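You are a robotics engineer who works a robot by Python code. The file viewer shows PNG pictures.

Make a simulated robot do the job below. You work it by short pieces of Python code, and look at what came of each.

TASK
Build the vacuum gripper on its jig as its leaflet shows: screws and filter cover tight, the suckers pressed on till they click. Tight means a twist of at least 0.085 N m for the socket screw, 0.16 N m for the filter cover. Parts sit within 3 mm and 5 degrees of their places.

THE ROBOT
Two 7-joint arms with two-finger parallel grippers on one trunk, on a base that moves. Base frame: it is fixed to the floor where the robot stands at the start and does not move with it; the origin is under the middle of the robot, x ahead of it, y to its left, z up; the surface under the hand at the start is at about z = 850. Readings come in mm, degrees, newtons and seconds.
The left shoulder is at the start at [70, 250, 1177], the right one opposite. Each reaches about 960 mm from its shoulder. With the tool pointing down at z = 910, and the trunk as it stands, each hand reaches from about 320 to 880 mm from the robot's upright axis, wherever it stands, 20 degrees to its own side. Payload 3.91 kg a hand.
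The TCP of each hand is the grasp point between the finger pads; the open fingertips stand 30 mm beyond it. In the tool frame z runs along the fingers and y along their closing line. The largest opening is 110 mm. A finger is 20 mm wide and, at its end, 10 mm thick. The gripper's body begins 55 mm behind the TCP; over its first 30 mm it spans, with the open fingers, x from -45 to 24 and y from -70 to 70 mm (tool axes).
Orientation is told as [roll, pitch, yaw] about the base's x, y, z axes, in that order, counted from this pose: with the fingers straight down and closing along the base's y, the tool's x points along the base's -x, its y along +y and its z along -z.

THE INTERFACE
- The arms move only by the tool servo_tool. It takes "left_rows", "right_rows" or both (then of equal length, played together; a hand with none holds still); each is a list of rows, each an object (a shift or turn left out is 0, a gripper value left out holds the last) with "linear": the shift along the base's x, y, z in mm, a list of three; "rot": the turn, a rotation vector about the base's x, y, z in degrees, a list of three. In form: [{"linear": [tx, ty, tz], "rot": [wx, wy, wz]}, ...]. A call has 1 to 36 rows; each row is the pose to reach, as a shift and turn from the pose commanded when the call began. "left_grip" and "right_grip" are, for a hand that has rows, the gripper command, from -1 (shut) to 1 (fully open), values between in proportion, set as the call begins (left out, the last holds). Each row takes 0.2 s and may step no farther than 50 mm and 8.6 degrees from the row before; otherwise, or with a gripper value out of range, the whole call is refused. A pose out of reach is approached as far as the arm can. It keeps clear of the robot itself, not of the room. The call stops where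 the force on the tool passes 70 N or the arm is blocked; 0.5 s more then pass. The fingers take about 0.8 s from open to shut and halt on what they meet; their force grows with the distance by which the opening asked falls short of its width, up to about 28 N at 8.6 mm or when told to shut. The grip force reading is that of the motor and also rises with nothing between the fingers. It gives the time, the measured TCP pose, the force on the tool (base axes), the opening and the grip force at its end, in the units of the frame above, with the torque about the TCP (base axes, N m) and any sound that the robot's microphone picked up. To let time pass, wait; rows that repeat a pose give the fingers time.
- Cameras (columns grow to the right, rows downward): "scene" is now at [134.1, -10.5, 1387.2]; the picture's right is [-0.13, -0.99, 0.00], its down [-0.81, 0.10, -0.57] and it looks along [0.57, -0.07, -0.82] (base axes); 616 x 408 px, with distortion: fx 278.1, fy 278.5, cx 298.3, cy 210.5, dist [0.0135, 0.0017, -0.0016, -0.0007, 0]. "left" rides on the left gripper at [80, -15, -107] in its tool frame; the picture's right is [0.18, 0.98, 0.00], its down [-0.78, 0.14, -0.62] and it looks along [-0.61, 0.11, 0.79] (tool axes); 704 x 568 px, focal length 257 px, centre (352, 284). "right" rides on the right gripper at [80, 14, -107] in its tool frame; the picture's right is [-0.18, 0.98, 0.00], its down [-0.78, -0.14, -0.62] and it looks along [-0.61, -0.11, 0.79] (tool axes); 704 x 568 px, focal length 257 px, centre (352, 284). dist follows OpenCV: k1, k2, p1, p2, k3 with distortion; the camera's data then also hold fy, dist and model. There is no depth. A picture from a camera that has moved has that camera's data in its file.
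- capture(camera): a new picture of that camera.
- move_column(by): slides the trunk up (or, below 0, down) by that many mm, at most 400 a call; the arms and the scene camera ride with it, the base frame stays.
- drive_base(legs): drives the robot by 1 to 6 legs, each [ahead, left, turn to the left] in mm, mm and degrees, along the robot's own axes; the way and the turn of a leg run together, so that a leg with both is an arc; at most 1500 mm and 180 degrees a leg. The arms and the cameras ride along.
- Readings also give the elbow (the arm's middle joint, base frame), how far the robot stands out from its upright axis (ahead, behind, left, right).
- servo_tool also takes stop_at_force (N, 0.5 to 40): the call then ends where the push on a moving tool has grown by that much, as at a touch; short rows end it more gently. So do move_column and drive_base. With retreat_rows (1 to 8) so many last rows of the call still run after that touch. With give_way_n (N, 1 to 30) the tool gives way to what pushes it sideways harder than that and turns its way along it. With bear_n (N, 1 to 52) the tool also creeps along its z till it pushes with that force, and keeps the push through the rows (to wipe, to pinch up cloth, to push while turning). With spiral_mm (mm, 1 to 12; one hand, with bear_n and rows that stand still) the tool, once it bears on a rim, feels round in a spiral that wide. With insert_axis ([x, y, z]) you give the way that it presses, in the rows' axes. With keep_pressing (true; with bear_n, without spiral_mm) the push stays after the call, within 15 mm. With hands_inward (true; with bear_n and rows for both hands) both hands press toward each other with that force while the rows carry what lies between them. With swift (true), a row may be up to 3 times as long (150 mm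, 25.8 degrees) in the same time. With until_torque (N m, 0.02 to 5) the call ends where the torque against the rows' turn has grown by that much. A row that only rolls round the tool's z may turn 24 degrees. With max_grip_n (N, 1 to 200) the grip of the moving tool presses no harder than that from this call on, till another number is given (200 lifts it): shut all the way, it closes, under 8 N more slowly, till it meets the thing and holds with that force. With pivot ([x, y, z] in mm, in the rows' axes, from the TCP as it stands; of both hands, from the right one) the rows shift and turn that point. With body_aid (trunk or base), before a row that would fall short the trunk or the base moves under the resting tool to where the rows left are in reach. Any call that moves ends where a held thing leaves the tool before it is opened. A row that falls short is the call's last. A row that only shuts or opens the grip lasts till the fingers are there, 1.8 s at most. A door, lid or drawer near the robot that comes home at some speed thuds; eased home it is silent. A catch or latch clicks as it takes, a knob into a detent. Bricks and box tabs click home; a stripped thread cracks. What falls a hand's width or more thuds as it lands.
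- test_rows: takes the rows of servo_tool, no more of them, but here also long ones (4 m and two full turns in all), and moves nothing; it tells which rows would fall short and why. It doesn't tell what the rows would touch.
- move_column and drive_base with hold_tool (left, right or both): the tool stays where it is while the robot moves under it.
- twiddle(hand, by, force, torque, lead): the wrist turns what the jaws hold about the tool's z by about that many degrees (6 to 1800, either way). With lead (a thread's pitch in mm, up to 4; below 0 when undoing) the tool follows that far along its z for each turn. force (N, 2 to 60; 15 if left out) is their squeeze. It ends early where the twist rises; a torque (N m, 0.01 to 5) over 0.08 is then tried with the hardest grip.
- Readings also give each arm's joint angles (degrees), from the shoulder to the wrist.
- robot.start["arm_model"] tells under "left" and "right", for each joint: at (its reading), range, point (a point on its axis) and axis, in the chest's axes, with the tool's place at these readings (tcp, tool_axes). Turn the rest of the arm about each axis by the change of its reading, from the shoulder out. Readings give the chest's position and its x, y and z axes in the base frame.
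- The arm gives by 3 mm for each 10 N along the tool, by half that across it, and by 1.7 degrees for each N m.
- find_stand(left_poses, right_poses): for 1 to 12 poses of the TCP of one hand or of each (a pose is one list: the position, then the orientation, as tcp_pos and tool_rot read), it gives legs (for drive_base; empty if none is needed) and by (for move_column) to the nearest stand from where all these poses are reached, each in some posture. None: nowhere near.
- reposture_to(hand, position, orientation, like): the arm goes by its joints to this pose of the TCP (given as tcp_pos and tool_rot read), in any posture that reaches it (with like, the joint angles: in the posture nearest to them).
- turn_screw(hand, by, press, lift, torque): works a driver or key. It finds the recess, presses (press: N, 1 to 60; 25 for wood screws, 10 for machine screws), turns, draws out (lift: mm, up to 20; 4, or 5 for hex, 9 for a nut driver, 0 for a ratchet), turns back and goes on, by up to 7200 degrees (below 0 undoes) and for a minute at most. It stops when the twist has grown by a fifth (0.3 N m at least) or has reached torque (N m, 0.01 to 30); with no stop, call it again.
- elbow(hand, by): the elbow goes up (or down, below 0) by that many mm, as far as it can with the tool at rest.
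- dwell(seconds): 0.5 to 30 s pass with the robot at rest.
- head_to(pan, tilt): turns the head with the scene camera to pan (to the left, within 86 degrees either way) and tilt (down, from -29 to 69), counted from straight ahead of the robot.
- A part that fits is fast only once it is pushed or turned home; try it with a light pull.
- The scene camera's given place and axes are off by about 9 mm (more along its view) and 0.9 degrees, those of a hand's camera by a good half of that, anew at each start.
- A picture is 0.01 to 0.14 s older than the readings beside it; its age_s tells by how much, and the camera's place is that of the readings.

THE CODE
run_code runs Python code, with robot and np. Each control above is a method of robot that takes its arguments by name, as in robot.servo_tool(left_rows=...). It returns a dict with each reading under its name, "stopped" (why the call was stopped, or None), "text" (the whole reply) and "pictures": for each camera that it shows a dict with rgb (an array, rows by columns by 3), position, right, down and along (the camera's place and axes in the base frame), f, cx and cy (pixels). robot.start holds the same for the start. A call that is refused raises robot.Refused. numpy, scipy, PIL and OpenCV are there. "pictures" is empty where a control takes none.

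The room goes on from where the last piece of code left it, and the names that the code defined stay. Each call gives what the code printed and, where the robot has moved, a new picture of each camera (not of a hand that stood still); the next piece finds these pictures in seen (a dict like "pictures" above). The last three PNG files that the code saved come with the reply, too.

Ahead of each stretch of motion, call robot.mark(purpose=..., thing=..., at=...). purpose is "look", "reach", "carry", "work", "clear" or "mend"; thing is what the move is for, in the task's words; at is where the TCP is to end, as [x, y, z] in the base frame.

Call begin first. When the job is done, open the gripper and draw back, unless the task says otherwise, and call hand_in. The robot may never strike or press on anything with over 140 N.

Request:
begin()

```text
The code runs in /workdir/runs/start0.
clock: 0.0
left_tcp_pos: [465.9, 182.8, 1120.1]
left_tool_rot: [0.0, 0.1, 0.0]
left_ft_force: [0.7, 0.7, -0.6]
left_ft_torque: [0.0, 0.0, 0.0]
left_grip_width: 110.0
left_grasp_force: 0.0
left_joint angles: [91.7, 45.2, -69.3, 120.1, -77.7, 108.1, -102.8]
left_elbow: [368.3, 522.4, 1194.1]
right_tcp_pos: [469.5, -281.9, 1177.1]
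right_tool_rot: [0.0, 0.1, 0.0]
right_ft_force: [-0.8, 0.8, -0.3]
right_ft_torque: [0.01, 0.01, -0.02]
right_grip_width: 109.9
right_grasp_force: 0.0
right_joint angles: [94.8, 56.5, -64.1, 116.4, -73.3, 115.2, -115.8]
right_elbow: [304.5, -573.8, 1204.6]
trunk travel left (down, up): [-612.0, 328.0]
robot x, y, heading: [1.9, 0.3, 0.2]
stands out: [524.0, 290.0, 599.0, 655.0]
chest position: [3.8, 0.6, 1177.9]
chest axes: [[1.0, 0.0, -0.0036], [0.0, 1.0, 0.0003], [0.0036, -0.0003, 1.0]]
head pan, tilt: [-7.2, 54.7]
at 0 s; pictures: scene, right, left
```

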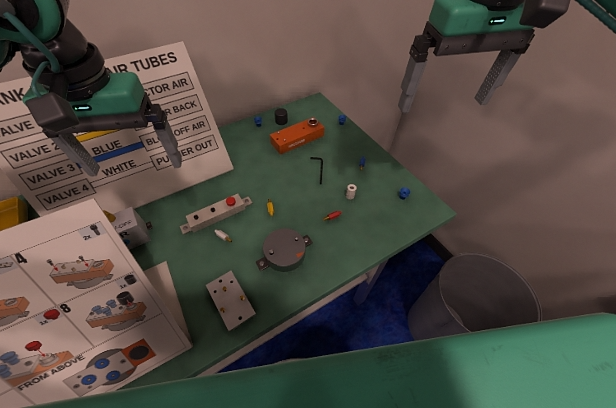

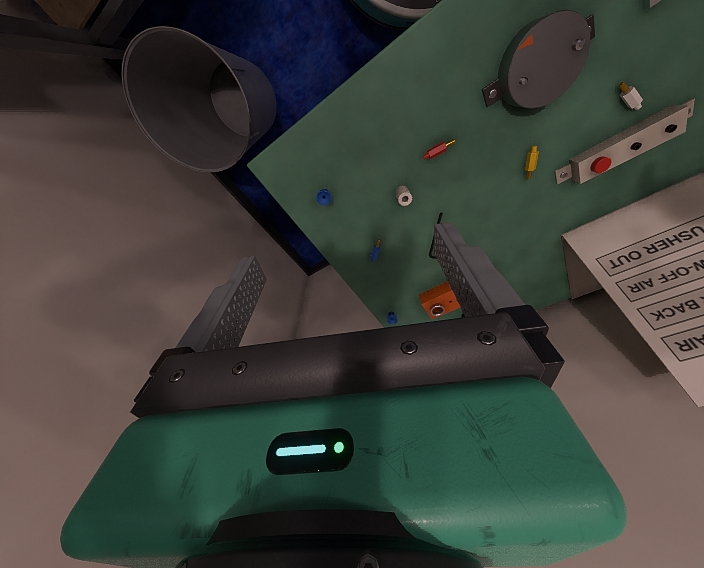

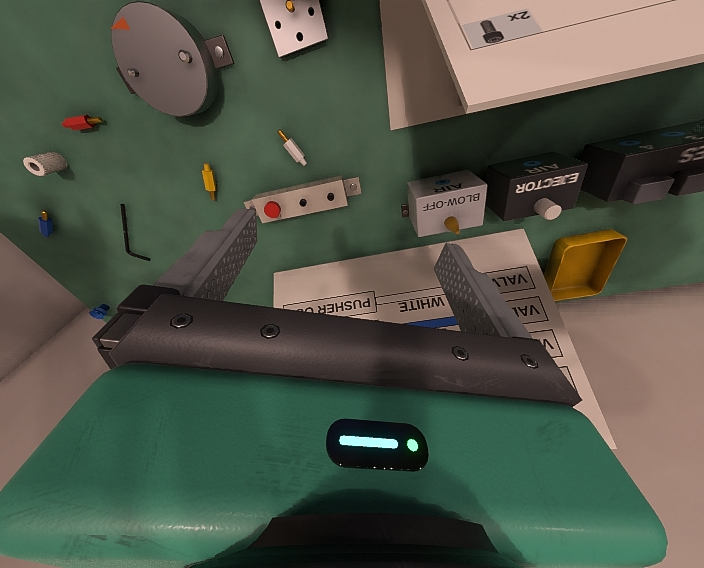

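```python
from PIL import Image
import cv2, os
print(os.getcwd())
print(robot.start.keys())
P=robot.start['pictures']
for k,v in P.items():
    print(k,{a:b for a,b in v.items() if a!='rgb'})
def up(img,box,s,name):
    x0,y0,x1,y1=box
    im=Image.fromarray(img[y0:y1,x0:x1]).resize(((x1-x0)*s,(y1-y0)*s),Image.LANCZOS)
    im.save(name)
up(P['scene']['rgb'],(0,180,220,408),5,'a.png')
up(P['scene']['rgb'],(170,80,470,340),4,'b.png')
print(robot.start['arm_model'])
```

```text
/workdir/runs/start0
dict_keys(['stopped', 'text', 'clock', 'left_tcp_pos', 'left_tool_rot', 'left_ft_force', 'left_ft_torque', 'left_grip_width', 'left_grasp_force', 'left_joint angles', 'left_elbow', 'right_tcp_pos', 'right_tool_rot', 'right_ft_force', 'right_ft_torque', 'right_grip_width', 'right_grasp_force', 'right_joint angles', 'right_elbow', 'trunk travel left (down, up)', 'robot x, y, heading', 'stands out', 'chest position', 'chest axes', 'head pan, tilt', 'pictures', 'arm_model'])
scene {'position': array([ 134.1,  -10.5, 1387.2]), 'right': array([-1.252e-01, -9.921e-01,  1.000e-04]), 'down': array([-0.8121,  0.1024, -0.5744]), 'along': array([ 0.5699, -0.072 , -0.8186]), 'f': 278.1, 'cx': 298.3, 'cy': 210.5, 'fy': 278.5, 'dist': array([ 0.0135,  0.0017, -0.0016, -0.0007,  0.    ]), 'model': 'radial', 'age_s': 0.031}
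right {'position': array([ 390.2, -267.5, 1285.5]), 'right': array([ 0.1776,  0.9841, -0.    ]), 'down': array([ 0.7759, -0.14  ,  0.6152]), 'along': array([ 0.6054, -0.1093, -0.7885]), 'f': 256.9, 'cx': 352.0, 'cy': 284.0, 'age_s': 0.038}
left {'position': array([ 386.8,  168.9, 1227.8]), 'right': array([-0.1794,  0.9838, -0.0024]), 'down': array([0.7762, 0.1429, 0.614 ]), 'along': array([ 0.6044,  0.1083, -0.7893]), 'f': 256.9, 'cx': 352.0, 'cy': 284.0, 'age_s': 0.036}
{'left': {'at': [91.68, 45.16, -69.34, 120.13, -77.71, 108.1, -102.83], 'range': [[-66.0, 170.0], [-23.0, 147.0], [-147.0, 147.0], [2.0, 144.0], [-164.0, 164.0], [-115.0, 115.0], [-172.0, 172.0]], 'point': [[65.8, 174.8, 0.5], [65.8, 250.4, 0.5], [150.4, 335.5, 3.2], [360.7, 520.8, 17.1], [404.3, 416.8, 58.3], [457.1, 183.6, 136.9], [457.4, 183.6, 81.9]], 'axis': [[0.0, -1.0, 0.0003], [-0.0328, 0.0003, 0.9995], [-0.7048, -0.709, -0.0229], [0.2807, -0.2491, -0.9269], [-0.2097, 0.9265, -0.3125], [0.9749, 0.2226, 0.0057], [-0.006, 0.0005, 1.0]], 'slides': [False, False, False, False, False, False, False], 'tcp': [458.2, 183.5, -53.1], 'tool_axes': [[-1.0, -0.0006, -0.006], [-0.0006, 1.0, -0.0005], [0.006, -0.0005, -1.0]]}, 'right': {'at': [94.81, 56.46, -64.05, 116.35, -73.25, 115.18, -115.76], 'range': [[-66.0, 170.0], [-23.0, 147.0], [-147.0, 147.0], [2.0, 144.0], [-164.0, 164.0], [-115.0, 115.0], [-172.0, 172.0]], 'point': [[65.8, -174.0, 0.6], [65.8, -249.6, 0.7], [131.8, -349.6, 6.5], [300.1, -573.1, 30.1], [362.5, -487.1, 86.0], [460.7, -282.0, 193.6], [461.1, -282.0, 138.6]], 'axis': [[0.0, -1.0, 0.0003], [0.0874, -0.0003, -0.9962], [0.5503, -0.8335, 0.0485], [-0.4419, -0.2414, 0.864], [0.3905, 0.8153, 0.4275], [-0.9007, 0.4344, -0.0057], [0.0061, -0.0005, -1.0]], 'slides': [False, False, False, False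, False, False, False], 'tcp': [461.9, -282.0, 3.6], 'tool_axes': [[-1.0, -0.0002, -0.0061], [-0.0002, 1.0, -0.0005], [0.0061, -0.0005, -1.0]]}}
at 0 s; pictures: a.png, b.png
```

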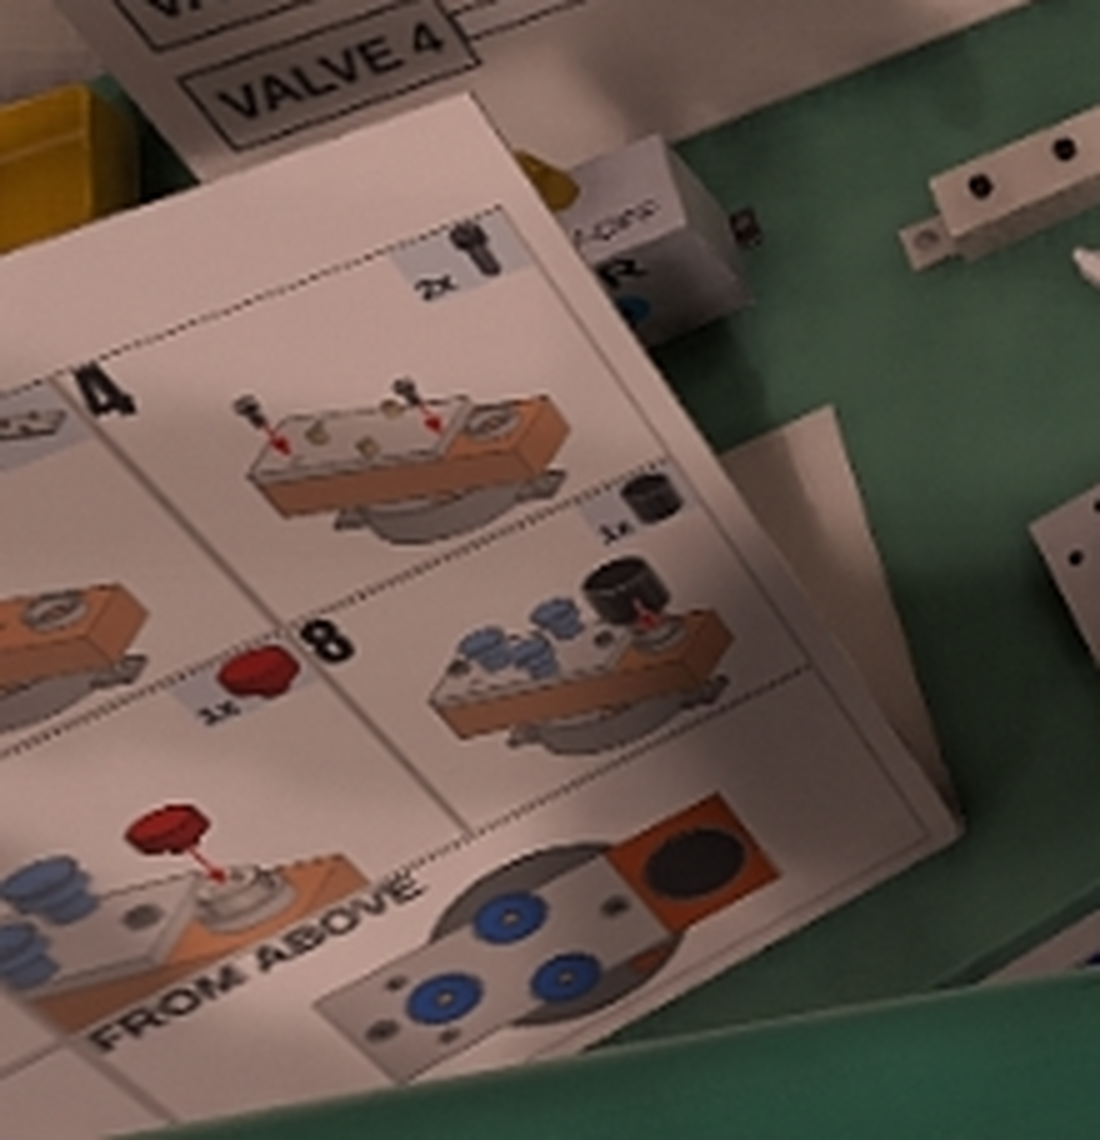

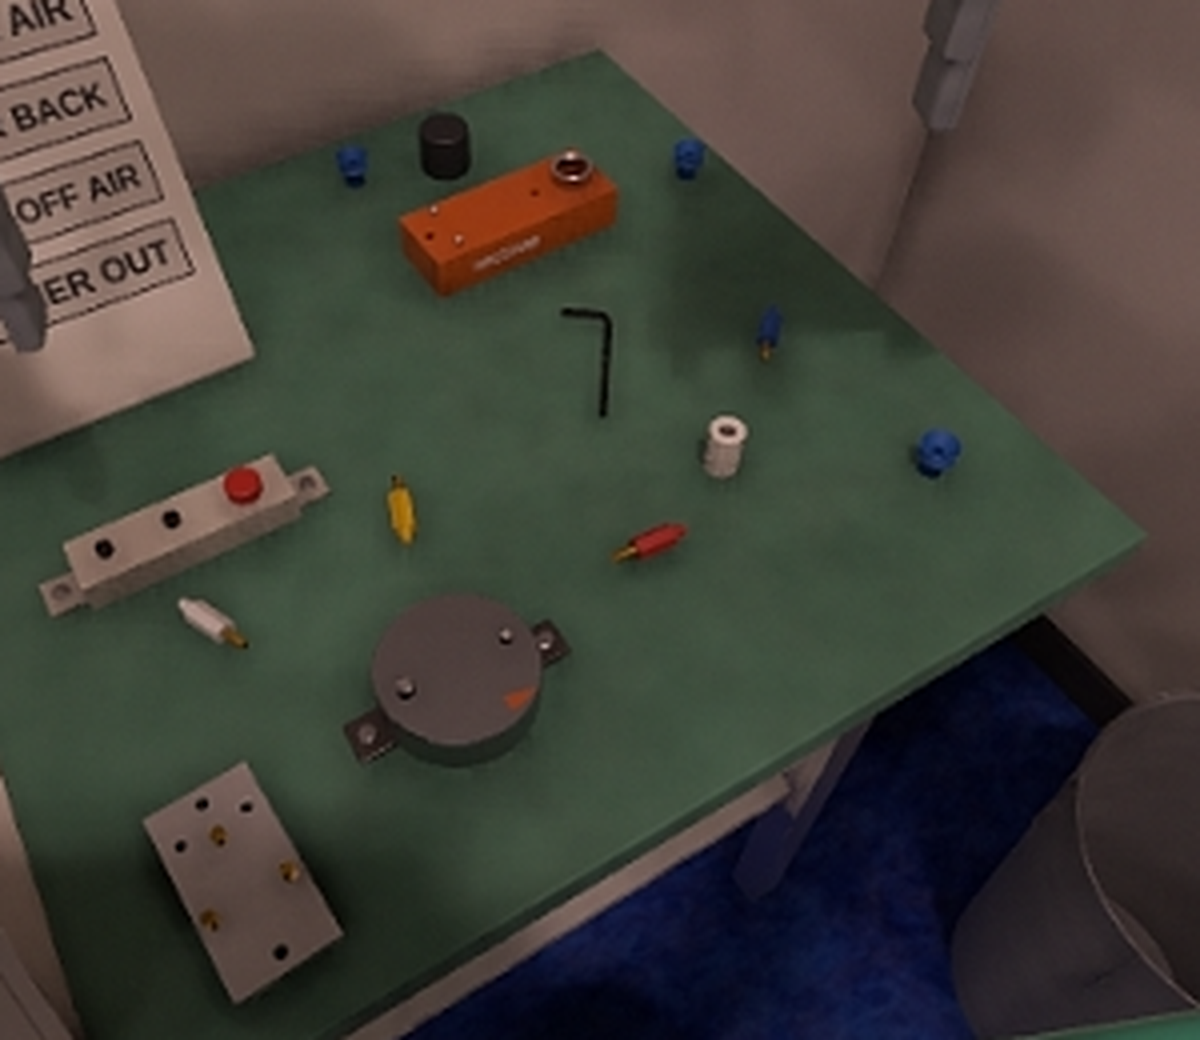

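```python
S0=P['scene']; L0=P['left']; R0=P['right']
robot.mark(purpose="look", thing="leaflet", at=[465.9,182.8,1120.1])
r=robot.head_to(pan=50,tilt=58)
print(r['text'])
c=robot.capture(camera='scene')
S1=c['pictures']['scene']
print({a:b for a,b in S1.items() if a!='rgb'})
up(S1['rgb'],(0,0,616,408),2,'a.png')
```

```text
clock: 1.7
left_tcp_pos: [466.2, 182.6, 1120.4]
left_tool_rot: [0.0, 0.1, 0.0]
left_ft_force: [0.1, 0.7, -0.7]
left_ft_torque: [0.02, -0.01, -0.03]
left_grip_width: 110.0
left_grasp_force: 0.1
left_joint angles: [91.7, 45.1, -69.4, 120.0, -77.7, 108.2, -102.8]
left_elbow: [368.3, 522.4, 1194.1]
right_tcp_pos: [469.8, -282.2, 1177.2]
right_tool_rot: [0.0, 0.1, 0.0]
right_ft_force: [0.2, 0.3, 0.9]
right_ft_torque: [0.02, -0.03, -0.03]
right_grip_width: 109.9
right_grasp_force: 0.0
right_joint angles: [94.8, 56.5, -64.1, 116.3, -73.2, 115.2, -115.8]
right_elbow: [304.5, -573.8, 1204.6]
trunk travel left (down, up): [-612.0, 328.0]
robot x, y, heading: [1.9, 0.3, 0.2]
stands out: [525.0, 290.0, 598.0, 655.0]
chest position: [3.8, 0.6, 1177.9]
chest axes: [[1.0, 0.0, -0.0036], [0.0, 1.0, 0.0003], [0.0036, -0.0003, 1.0]]
head pan, tilt: [49.9, 58.0]
{'position': array([ 103.7,   57.5, 1382.9]), 'right': array([ 0.7653, -0.6437, -0.0029]), 'down': array([-0.5477, -0.6488, -0.5282]), 'along': array([ 0.3381,  0.4059, -0.8491]), 'f': 278.1, 'cx': 298.3, 'cy': 210.5, 'fy': 278.5, 'dist': array([ 0.0135,  0.0017, -0.0016, -0.0007,  0.    ]), 'model': 'radial', 'age_s': 0.042}
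at 2 s; pictures: scene, a.png
```

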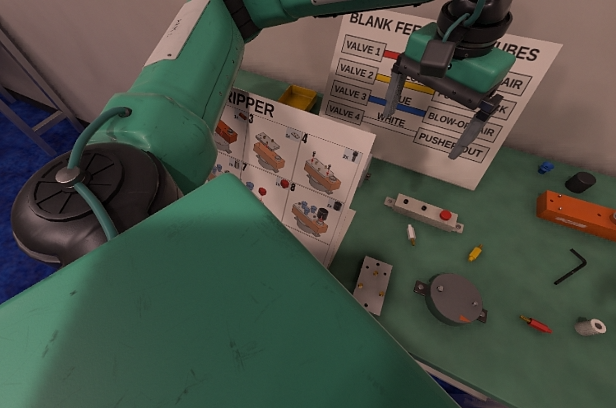

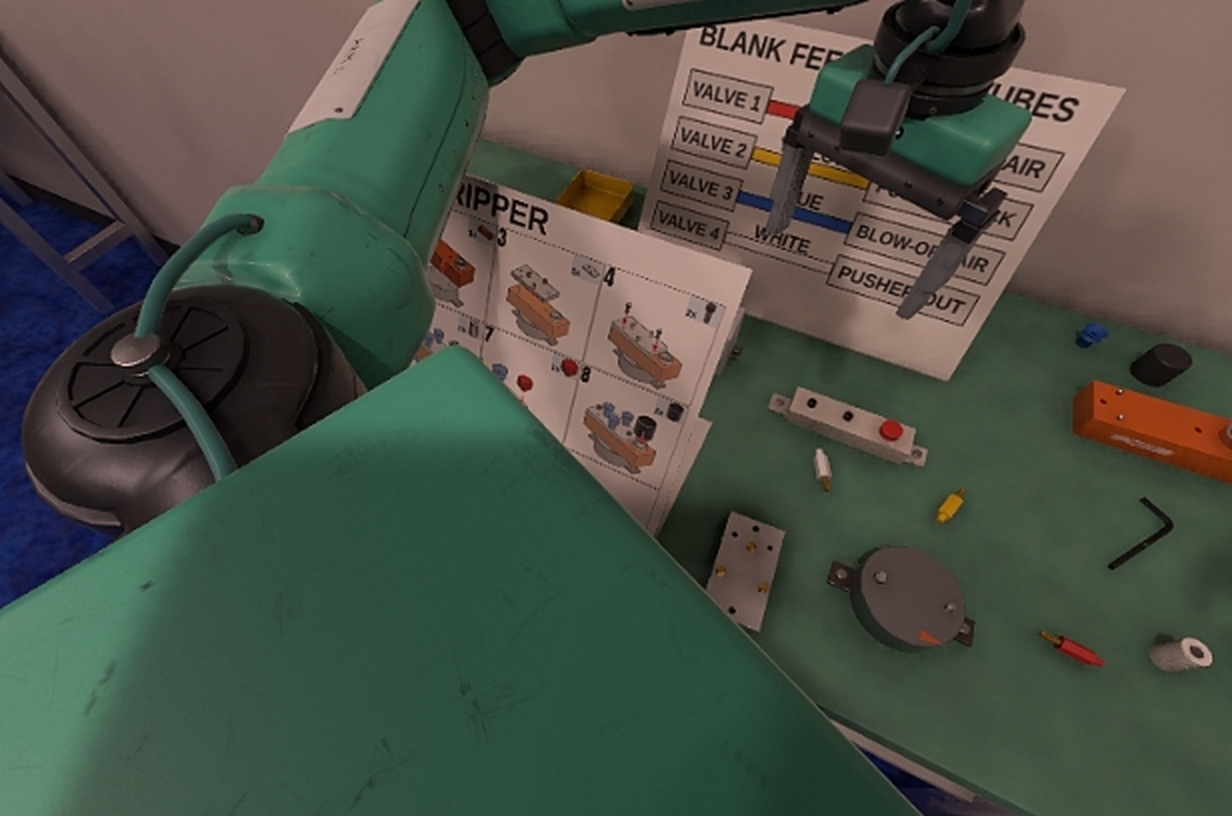

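```python
from scipy.spatial.transform import Rotation as Rot
np.set_printoptions(precision=2,suppress=True)
def ray(c,u,v):
    if 'dist' in c:
        K=np.array([[c['f'],0,c['cx']],[0,c['fy'],c['cy']],[0,0,1.]])
        x,y=cv2.undistortPoints(np.array([[[u,v]]],float),K,np.array(c['dist'],float))[0,0]
    else:
        x=(u-c['cx'])/c['f']; y=(v-c['cy'])/c['f']
    d=x*np.array(c['right'])+y*np.array(c['down'])+np.array(c['along'])
    return np.array(c['position'],float),d/np.linalg.norm(d)
def onz(c,u,v,z=850):
    o,d=ray(c,u,v); return o+d*(z-o[2])/d[2]
def proj(c,p):
    q=np.array(p,float)-c['position']
    x,y,z=q@c['right'],q@c['down'],q@c['along']
    x=x/z;y=y/z
    if 'dist' in c:
        k1,k2,p1,p2,k3=c['dist']; r2=x*x+y*y; k=1+k1*r2+k2*r2*r2
        x,y=x*k+2*p1*x*y+p2*(r2+2*x*x), y*k+p1*(r2+2*y*y)+2*p2*x*y
        return np.array([c['cx']+c['f']*x,c['cy']+c['fy']*y]).T
    return np.array([c['cx']+c['f']*x,c['cy']+c['f']*y]).T
def tri(*obs):
    A=np.zeros((3,3));b=np.zeros(3);rs=[]
    for c,u,v in obs:
        o,d=ray(c,u,v);M=np.eye(3)-np.outer(d,d);A+=M;b+=M@o;rs.append((o,M))
    p=np.linalg.solve(A,b)
    return p,[round(float(np.linalg.norm(M@(p-o))),1) for o,M in rs]
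print('table',onz(S0,455,214),onz(S0,320,92),onz(S0,200,374),onz(S0,220,127))
print('jig pin big',tri((S0,271.3,251.5),(L0,185,56),(R0,579,44),(S1,440.5,288.5)))
print('jig pin small',tri((S0,296.3,238.8),(L0,133,72),(R0,523,81),(S1,475,303.5)))
print('red',tri((S0,230.7,201),(L0,272,209),(R0,601,165),(S1,445.5,214.5)))
print('filter top',tri((S0,351.7,187.7),(L0,31,166),(R0,405,198),(S1,599,326)))
print('leaflet TR',tri((S0,94,198),(L0,467,107),(S1,376,134)))
print('leaflet BR',onz(S0,192,346))
print('leaflet base corner',tri((S0,166,261),(L0,391,129),(S1,355,210)))
print('sign BR',tri((S0,233,169),(L0,274,272),(S1,474,190),(R0,562,235)))
print('sign TR',tri((S0,183,42),(S1,562,44)))
for n,(u,v,z) in dict(body=(298,132,880),plate=(231,300,856),sk1=(258,121,860),sk2=(342,120,860),sk3=(404,193,860),cover=(281,113,880),key=(321,172,850)).items():
    print(n,onz(S0,u,v,z))
```

```text
table [ 452.12 -418.85  850.  ] [ 978.39 -190.37  850.  ] [198.79 146.03 850.  ] [837.47 135.28 850.  ]
jig pin big (array([396.94,   3.61, 877.1 ]), [8.3, 7.3, 5.7, 2.0])
jig pin small (array([420.69, -51.65, 876.65]), [9.6, 8.5, 7.0, 2.3])
red (array([547.57,  88.94, 867.  ]), [9.3, 9.2, 5.9, 3.4])
filter top (array([ 540.67, -202.06,  881.32]), [13.3, 10.0, 9.6, 3.6])
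leaflet TR (array([ 384.54,  218.75, 1101.3 ]), [2.7, 3.0, 0.6])
leaflet BR [243.58 163.29 850.  ]
leaflet base corner (array([419.82, 231.16, 843.29]), [4.1, 6.2, 2.2])
sign BR (array([677.18,  87.04, 843.  ]), [12.7, 10.7, 3.1, 7.3])
sign TR (array([ 772.17,  147.63, 1115.75]), [2.3, 2.3])
body [750.36 -87.52 880.  ]
plate [313.81  95.67 856.  ]
sk1 [838.54  21.46 860.  ]
sk2 [ 811.98 -227.83  860.  ]
sk3 [ 520.16 -316.94  860.  ]
cover [840.46 -48.46 880.  ]
key [ 622.31 -131.92  850.  ]
at 2 s; pictures: none, as the robot has not moved
```

```python
def Rz(a): return Rot.from_euler('z',a,degrees=True).as_matrix()
T=Rz(24.0)
def tf(p): return T.T@np.array(p)
print('corner floor',tf(onz(R0,312,268,0)),'wall floor pts',tf(onz(R0,226,172,0)),tf(onz(S0,432,247,0)))
print('table corners',tf(onz(S0,455,214)),tf(onz(S0,320,92)),tf(onz(R0,247,162)),tf(onz(L0,704,281)),tf(onz(L0,0,233)),tf(onz(S1,610,176)))
print('leg',tf(onz(S0,359,303,0)))
print('base edge',[onz(R0,u,v,250) for u,v in [(352,0),(375,20),(408,29)]])
up(R0['rgb'],(200,0,704,340),3,'a.png')
up(L0['rgb'],(0,0,420,330),3,'b.png')
up(S1['rgb'],(200,80,390,270),6,'c.png')
```

```text
corner floor [  839.12 -1098.37     0.  ] wall floor pts [  185.03 -1082.2      0.  ] [  352.6  -1076.61     0.  ]
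table corners [ 242.67 -566.53  850.  ] [ 816.37 -571.86  850.  ] [ 235.22 -593.86  850.  ] [852.38 557.56 850.  ] [ 472.06 -602.9   850.  ] [ 825.48 -471.42  850.  ]
leg [ 318.58 -536.16    0.  ]
base edge [array([ 212.27, -235.44,  250.  ]), array([ 261.89, -178.09,  250.  ]), array([296.91, -86.78, 250.  ])]
at 2 s; pictures: a.png, b.png, c.png
```

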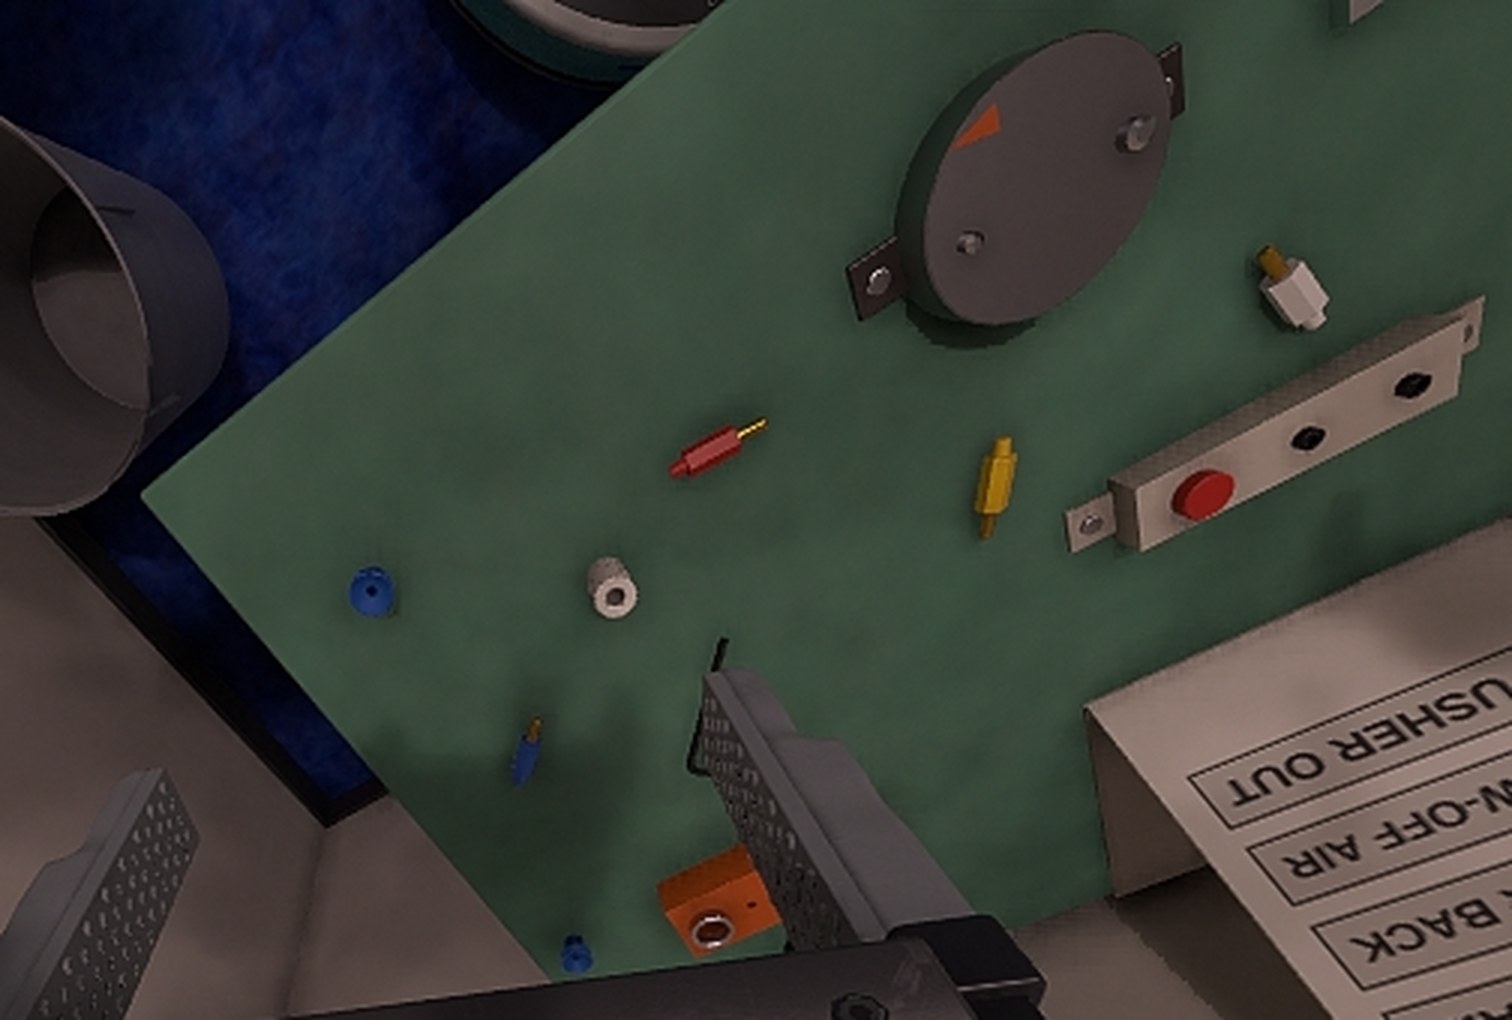

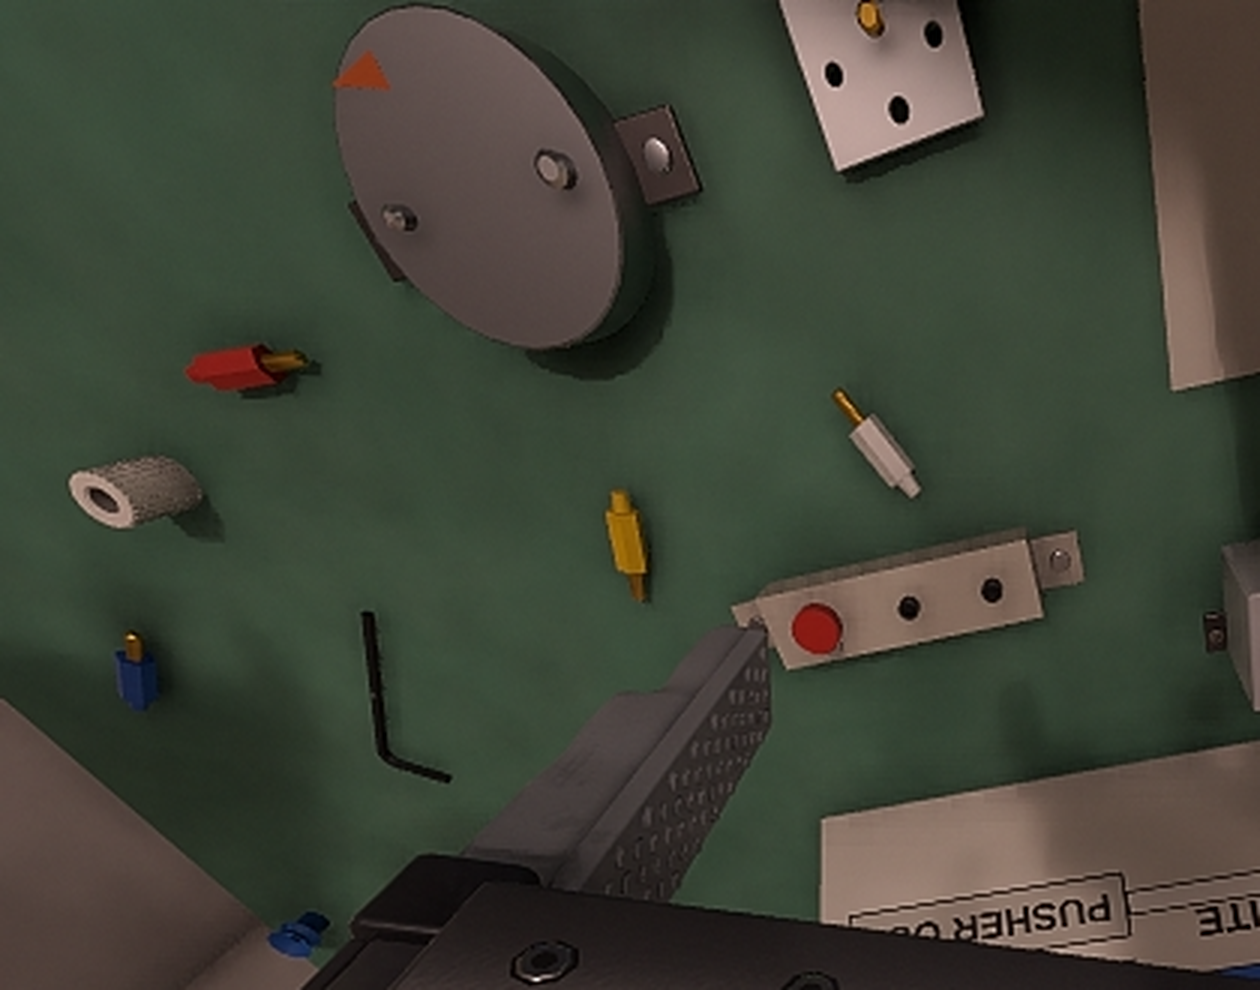

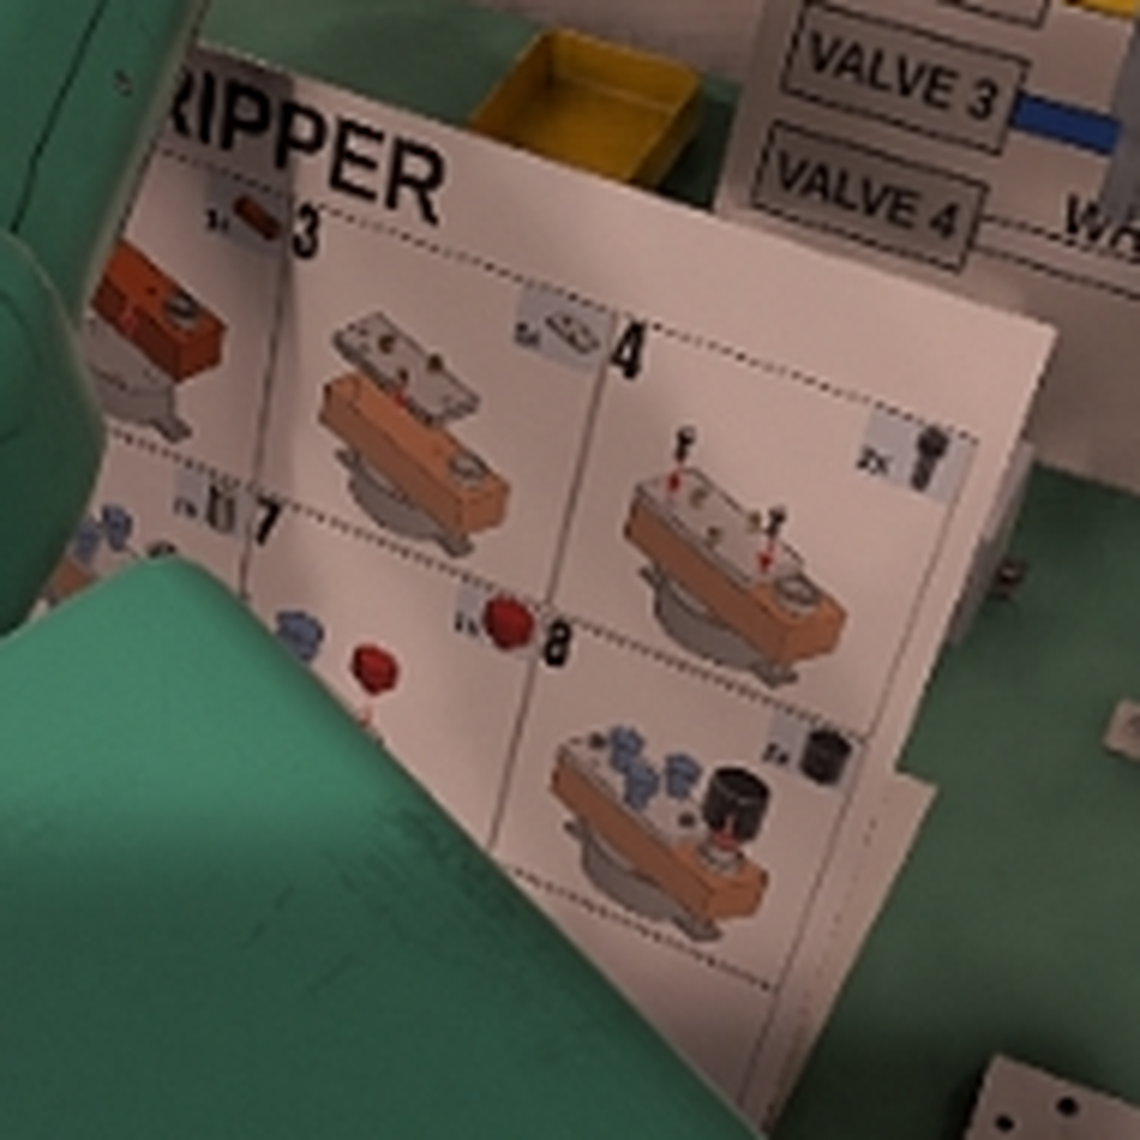

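```python
def W(x,y,z): return T@np.array([x,y,z],float)
poses=[list(W(655,-395,892))+[0,0,24-90], list(W(364,-190,915))+[0,0,24-90], list(W(326,-40,882))+[0,0,24-180], list(W(326,-40,882))+[0,0,24],
 list(W(540,-80,900))+[0,0,24], list(W(780,-330,885))+[0,0,24], list(W(655,-555,885))+[0,0,24], list(W(346,-515,885))+[0,0,24], list(W(755,-395,890))+[0,0,24]]
poses=[[float(a) for a in p] for p in poses]
print(robot.find_stand(right_poses=poses))
AM=robot.start['arm_model']
def fk(hand,q,full=False):
    m=AM[hand];R=np.eye(3);t=np.zeros(3);pts=[]
    for i in range(7):
        a=np.array(m['axis'][i]);p=np.array(m['point'][i])
        pts.append(R@p+t)
        Ri=Rot.from_rotvec(a/np.linalg.norm(a)*np.radians(q[i]-m['at'][i])).as_matrix()
        t=R@(p-Ri@p)+t; R=R@Ri
    P_=R@np.array(m['tcp'])+t; Rt=R@np.array(m['tool_axes']).T
    return (P_,Rt,pts) if full else (P_,Rt)
R00=np.diag([-1.,1,-1])
def Rtool(rpy): return Rot.from_euler('xyz',rpy,degrees=True).as_matrix()@R00
from scipy.optimize import least_squares
def ik(hand,p,R,q0,chest):
    cp,cR=chest
    pl=cR.T@(np.array(p)-cp);Rl=cR.T@R
    lo,hi=np.array(AM[hand]['range']).T
    q0=np.clip(q0,lo+.1,hi-.1)
    def f(q):
        a,b=fk(hand,q)
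        return np.r_[a-pl,300*Rot.from_matrix(b@Rl.T).as_rotvec(),0.01*(q-q0)]
    s=least_squares(f,q0,bounds=(lo,hi))
    return s.x,np.linalg.norm(s.fun[:6])
for back,upz in [(0,60),(30,60),(30,0)]:
    chest=(W(-back,0,1178+upz),T)
    print(back,upz)
    for p in poses:
        q,e=ik('right',p[:3],Rtool(p[3:]),np.array([70,45,-64,110,-73,90,-60.]),chest)
        print('  ',tf(p[:3]),p[5]-24,q.round(0),round(e,1))
```

```text
{'stopped': None, 'text': 'legs: [[150.0, -75.0, 0.0], [0.0, 0.0, 30.0]]\nby: 100.0', 'legs': [[150.0, -75.0, 0.0], [0.0, 0.0, 30.0]], 'by': 100.0, 'pictures': {}}
0 60
   [ 655. -395.  892.] -90.0 [  67.   50.  -77.   77. -103.   82.  -63.] 0.0
   [ 364. -190.  915.] -90.0 [  53.   51.  -76.  135. -117.   94.  -10.] 0.0
   [326. -40. 882.] -180.0 [  34.   21.  -68.  128. -136.  115.   85.] 0.0
   [326. -40. 882.] 0.0 [  64.   25.  -96.  128. -119.   91.  -76.] 0.0
   [540. -80. 900.] 0.0 [  71.   29.  -89.  100. -107.   85. -108.] 0.0
   [ 780. -330.  885.] 0.0 [  75.   25.  -85.   40.  -98.   79. -165.] 0.0
   [ 655. -555.  885.] 0.0 [  77.   56.  -95.   63.  -90.   73. -172.] 7.7
   [ 346. -515.  885.] 0.0 [  52.   96.  -83.  120. -103.   62. -152.] 0.0
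   [ 755. -395.  890.] 0.0 [  74.   34.  -83.   47.  -98.   80. -167.] 0.0
30 60
   [ 655. -395.  892.] -90.0 [  69.   46.  -78.   70. -102.   82.  -67.] 0.0
   [ 364. -190.  915.] -90.0 [  55.   50.  -76.  131. -115.   94.  -13.] 0.0
   [326. -40. 882.] -180.0 [  34.   21.  -64.  124. -136.  115.   81.] 0.0
   [326. -40. 882.] 0.0 [  65.   26.  -95.  124. -117.   90.  -81.] 0.0
   [540. -80. 900.] 0.0 [  72.   27.  -89.   95. -106.   85. -112.] 0.0
   [ 780. -330.  885.] 0.0 [  78.   18.  -92.   26.  -90.   77. -172.] 5.9
   [ 655. -555.  885.] 0.0 [  78.   52.  -96.   58.  -90.   72. -172.] 18.7
   [ 346. -515.  885.] 0.0 [  53.   92.  -81.  117. -102.   65. -153.] 0.0
   [ 755. -395.  890.] 0.0 [  78.   28.  -92.   35.  -90.   77. -172.] 4.9
30 0
   [ 655. -395.  892.] -90.0 [  73.   47.  -77.   73. -101.   88.  -65.] 0.0
   [ 364. -190.  915.] -90.0 [  62.   51.  -74.  134. -106.   98.  -11.] 0.0
   [326. -40. 882.] -180.0 [  47.   22.  -68.  128. -122.  115.   91.] 0.0
   [326. -40. 882.] 0.0 [  70.   26.  -90.  128. -110.   94.  -78.] 0.0
   [540. -80. 900.] 0.0 [  76.   28.  -85.   97. -102.   90. -111.] 0.0
   [ 780. -330.  885.] 0.0 [  81.   20.  -85.   29.  -96.   83. -171.] 0.0
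   [ 655. -555.  885.] 0.0 [  82.   54.  -94.   60.  -90.   78. -172.] 14.6
   [ 346. -515.  885.] 0.0 [  58.   96.  -78.  120.  -97.   72. -154.] 0.0
   [ 755. -395.  890.] 0.0 [  80.   30.  -83.   38.  -97.   84. -171.] 0.0
at 2 s; pictures: scene
```

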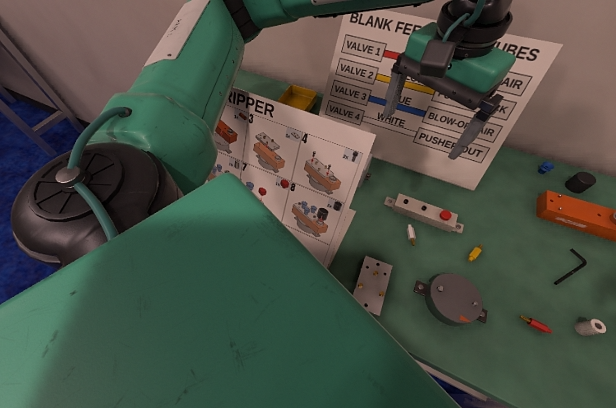

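```python
robot.mark(purpose="reach", thing="work stand in front of the jig and leaflet", at=[float(a) for a in W(469.5,-282,1237)])
r=robot.move_column(by=60); print(r['stopped'],r['left_tcp_pos'],r['right_tcp_pos'])
if r['left_tcp_pos'][2]>1170:
    r=robot.drive_base(legs=[[0,0,24]]); print(r['text'])
S2=robot.capture(camera='scene')['pictures']['scene']
up(S2['rgb'],(0,0,616,408),2,'a.png')
```

```text
None [465.9, 183.8, 1180.1] [469.4, -282.7, 1236.6]
clock: 4.8
left_tcp_pos: [352.2, 355.2, 1181.1]
left_tool_rot: [0.0, 0.1, 24.0]
left_ft_force: [0.0, -0.2, -0.2]
left_ft_torque: [0.01, 0.01, 0.02]
left_grip_width: 110.0
left_grasp_force: 0.1
left_joint angles: [91.6, 45.1, -69.3, 120.1, -77.7, 108.2, -102.8]
left_elbow: [124.9, 625.8, 1256.1]
right_tcp_pos: [545.0, -69.4, 1236.9]
right_tool_rot: [-0.1, 0.1, 24.0]
right_ft_force: [-0.2, 0.5, -0.1]
right_ft_torque: [0.0, -0.02, 0.01]
right_grip_width: 109.9
right_grasp_force: 0.0
right_joint angles: [94.8, 56.5, -64.1, 116.4, -73.2, 115.2, -115.8]
right_elbow: [512.2, -402.6, 1266.7]
trunk travel left (down, up): [-673.0, 267.0]
robot x, y, heading: [-0.9, -0.7, 23.9]
stands out: [524.0, 290.0, 598.0, 656.0]
chest position: [4.5, 1.2, 1236.8]
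chest axes: [[0.9139, 0.406, -0.0035], [-0.406, 0.9139, 0.0008], [0.0036, 0.0007, 1.0]]
head pan, tilt: [49.9, 58.0]
at 5 s; pictures: scene, right, left, a.png
```

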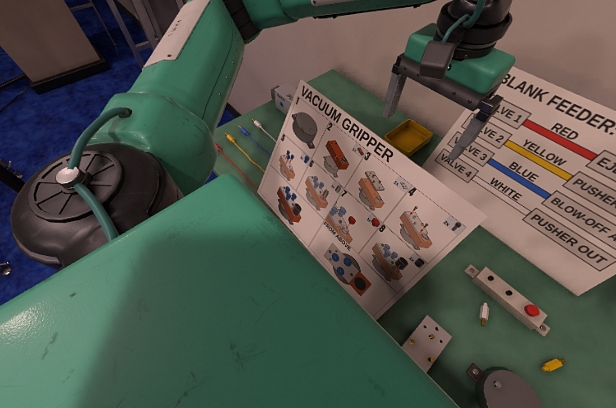

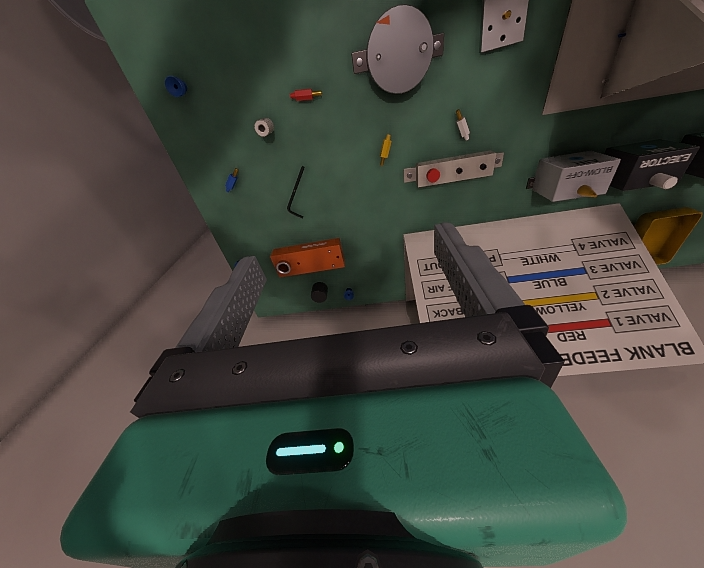

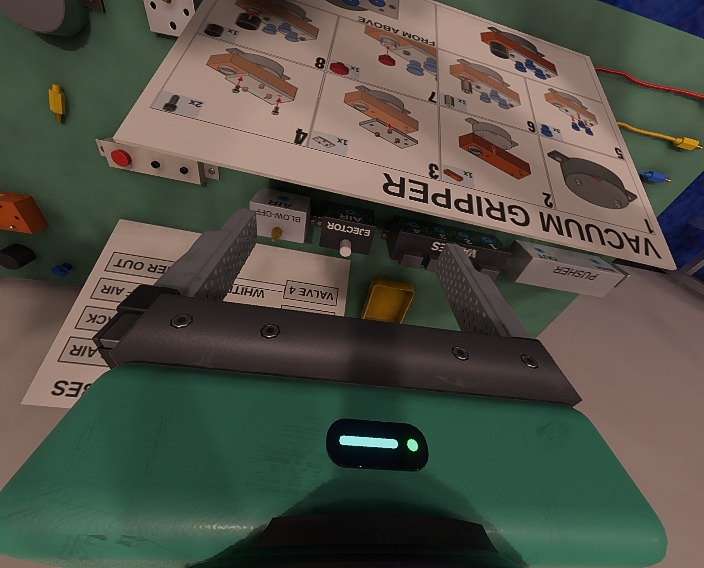

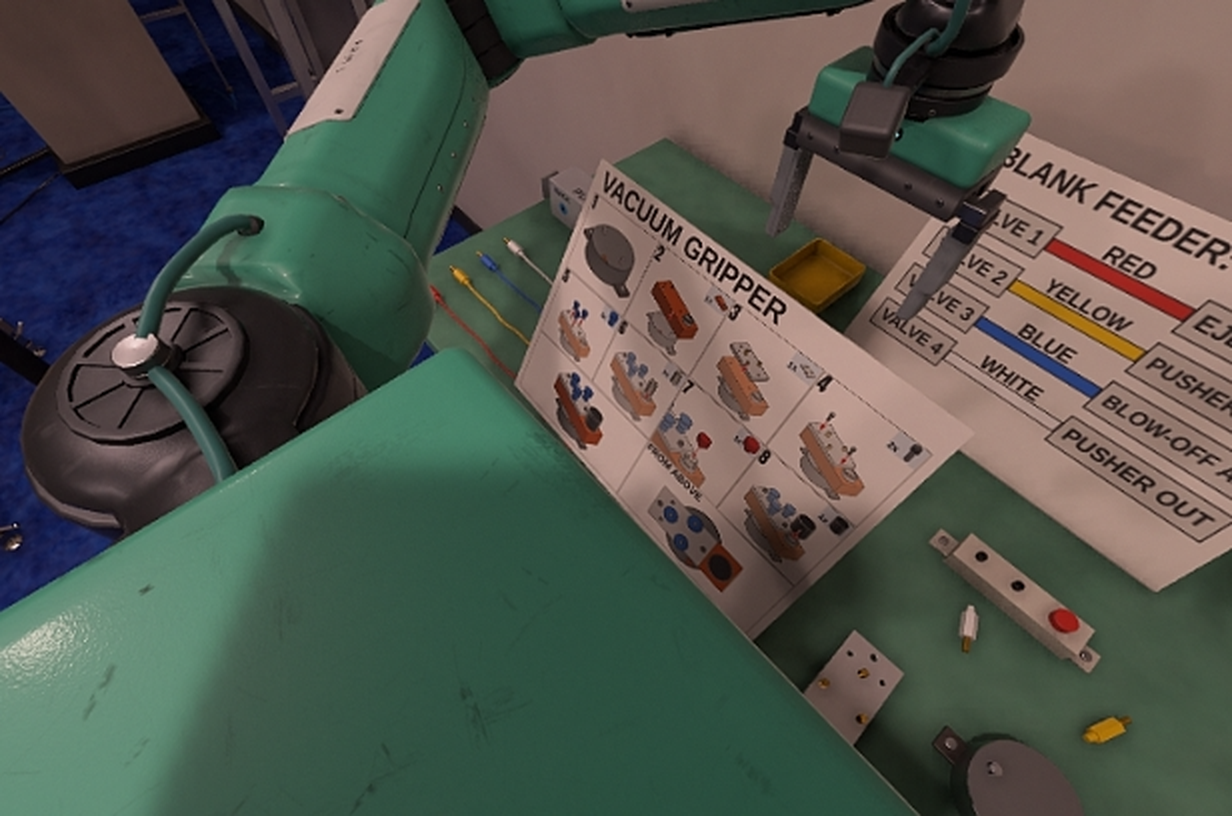

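```python
def cap(cam,n=1):
    cs=[robot.capture(camera=cam)['pictures'][cam] for i in range(n)]
    c=dict(cs[-1]); c['rgb']=np.mean([x['rgb'].astype(float) for x in cs],0).round().astype(np.uint8)
    return c
robot.mark(purpose="look", thing="jig and parts", at=[545.0,-69.4,1236.9])
r=robot.head_to(pan=-22,tilt=52); rd=r
S3=cap('scene',4);L1=cap('left',4);R1=cap('right',4)
src=np.float32([[301,80],[487,217],[376,320],[257,192]])
dst=np.float32([[0,0],[1440,0],[1440,1080],[0,1080]])
H=cv2.getPerspectiveTransform(src,dst)
Image.fromarray(cv2.warpPerspective(S2['rgb'],H,(1440,1080),flags=cv2.INTER_CUBIC)).save('a.png')
im=Image.fromarray(L1['rgb'][0:280,100:690]).rotate(180).resize((590*3,280*4),Image.LANCZOS);im.save('b.png')
up(S3['rgb'],(0,0,616,408),2,'c.png')
```

```text
at 7 s; pictures: scene, a.png, b.png, c.png
```

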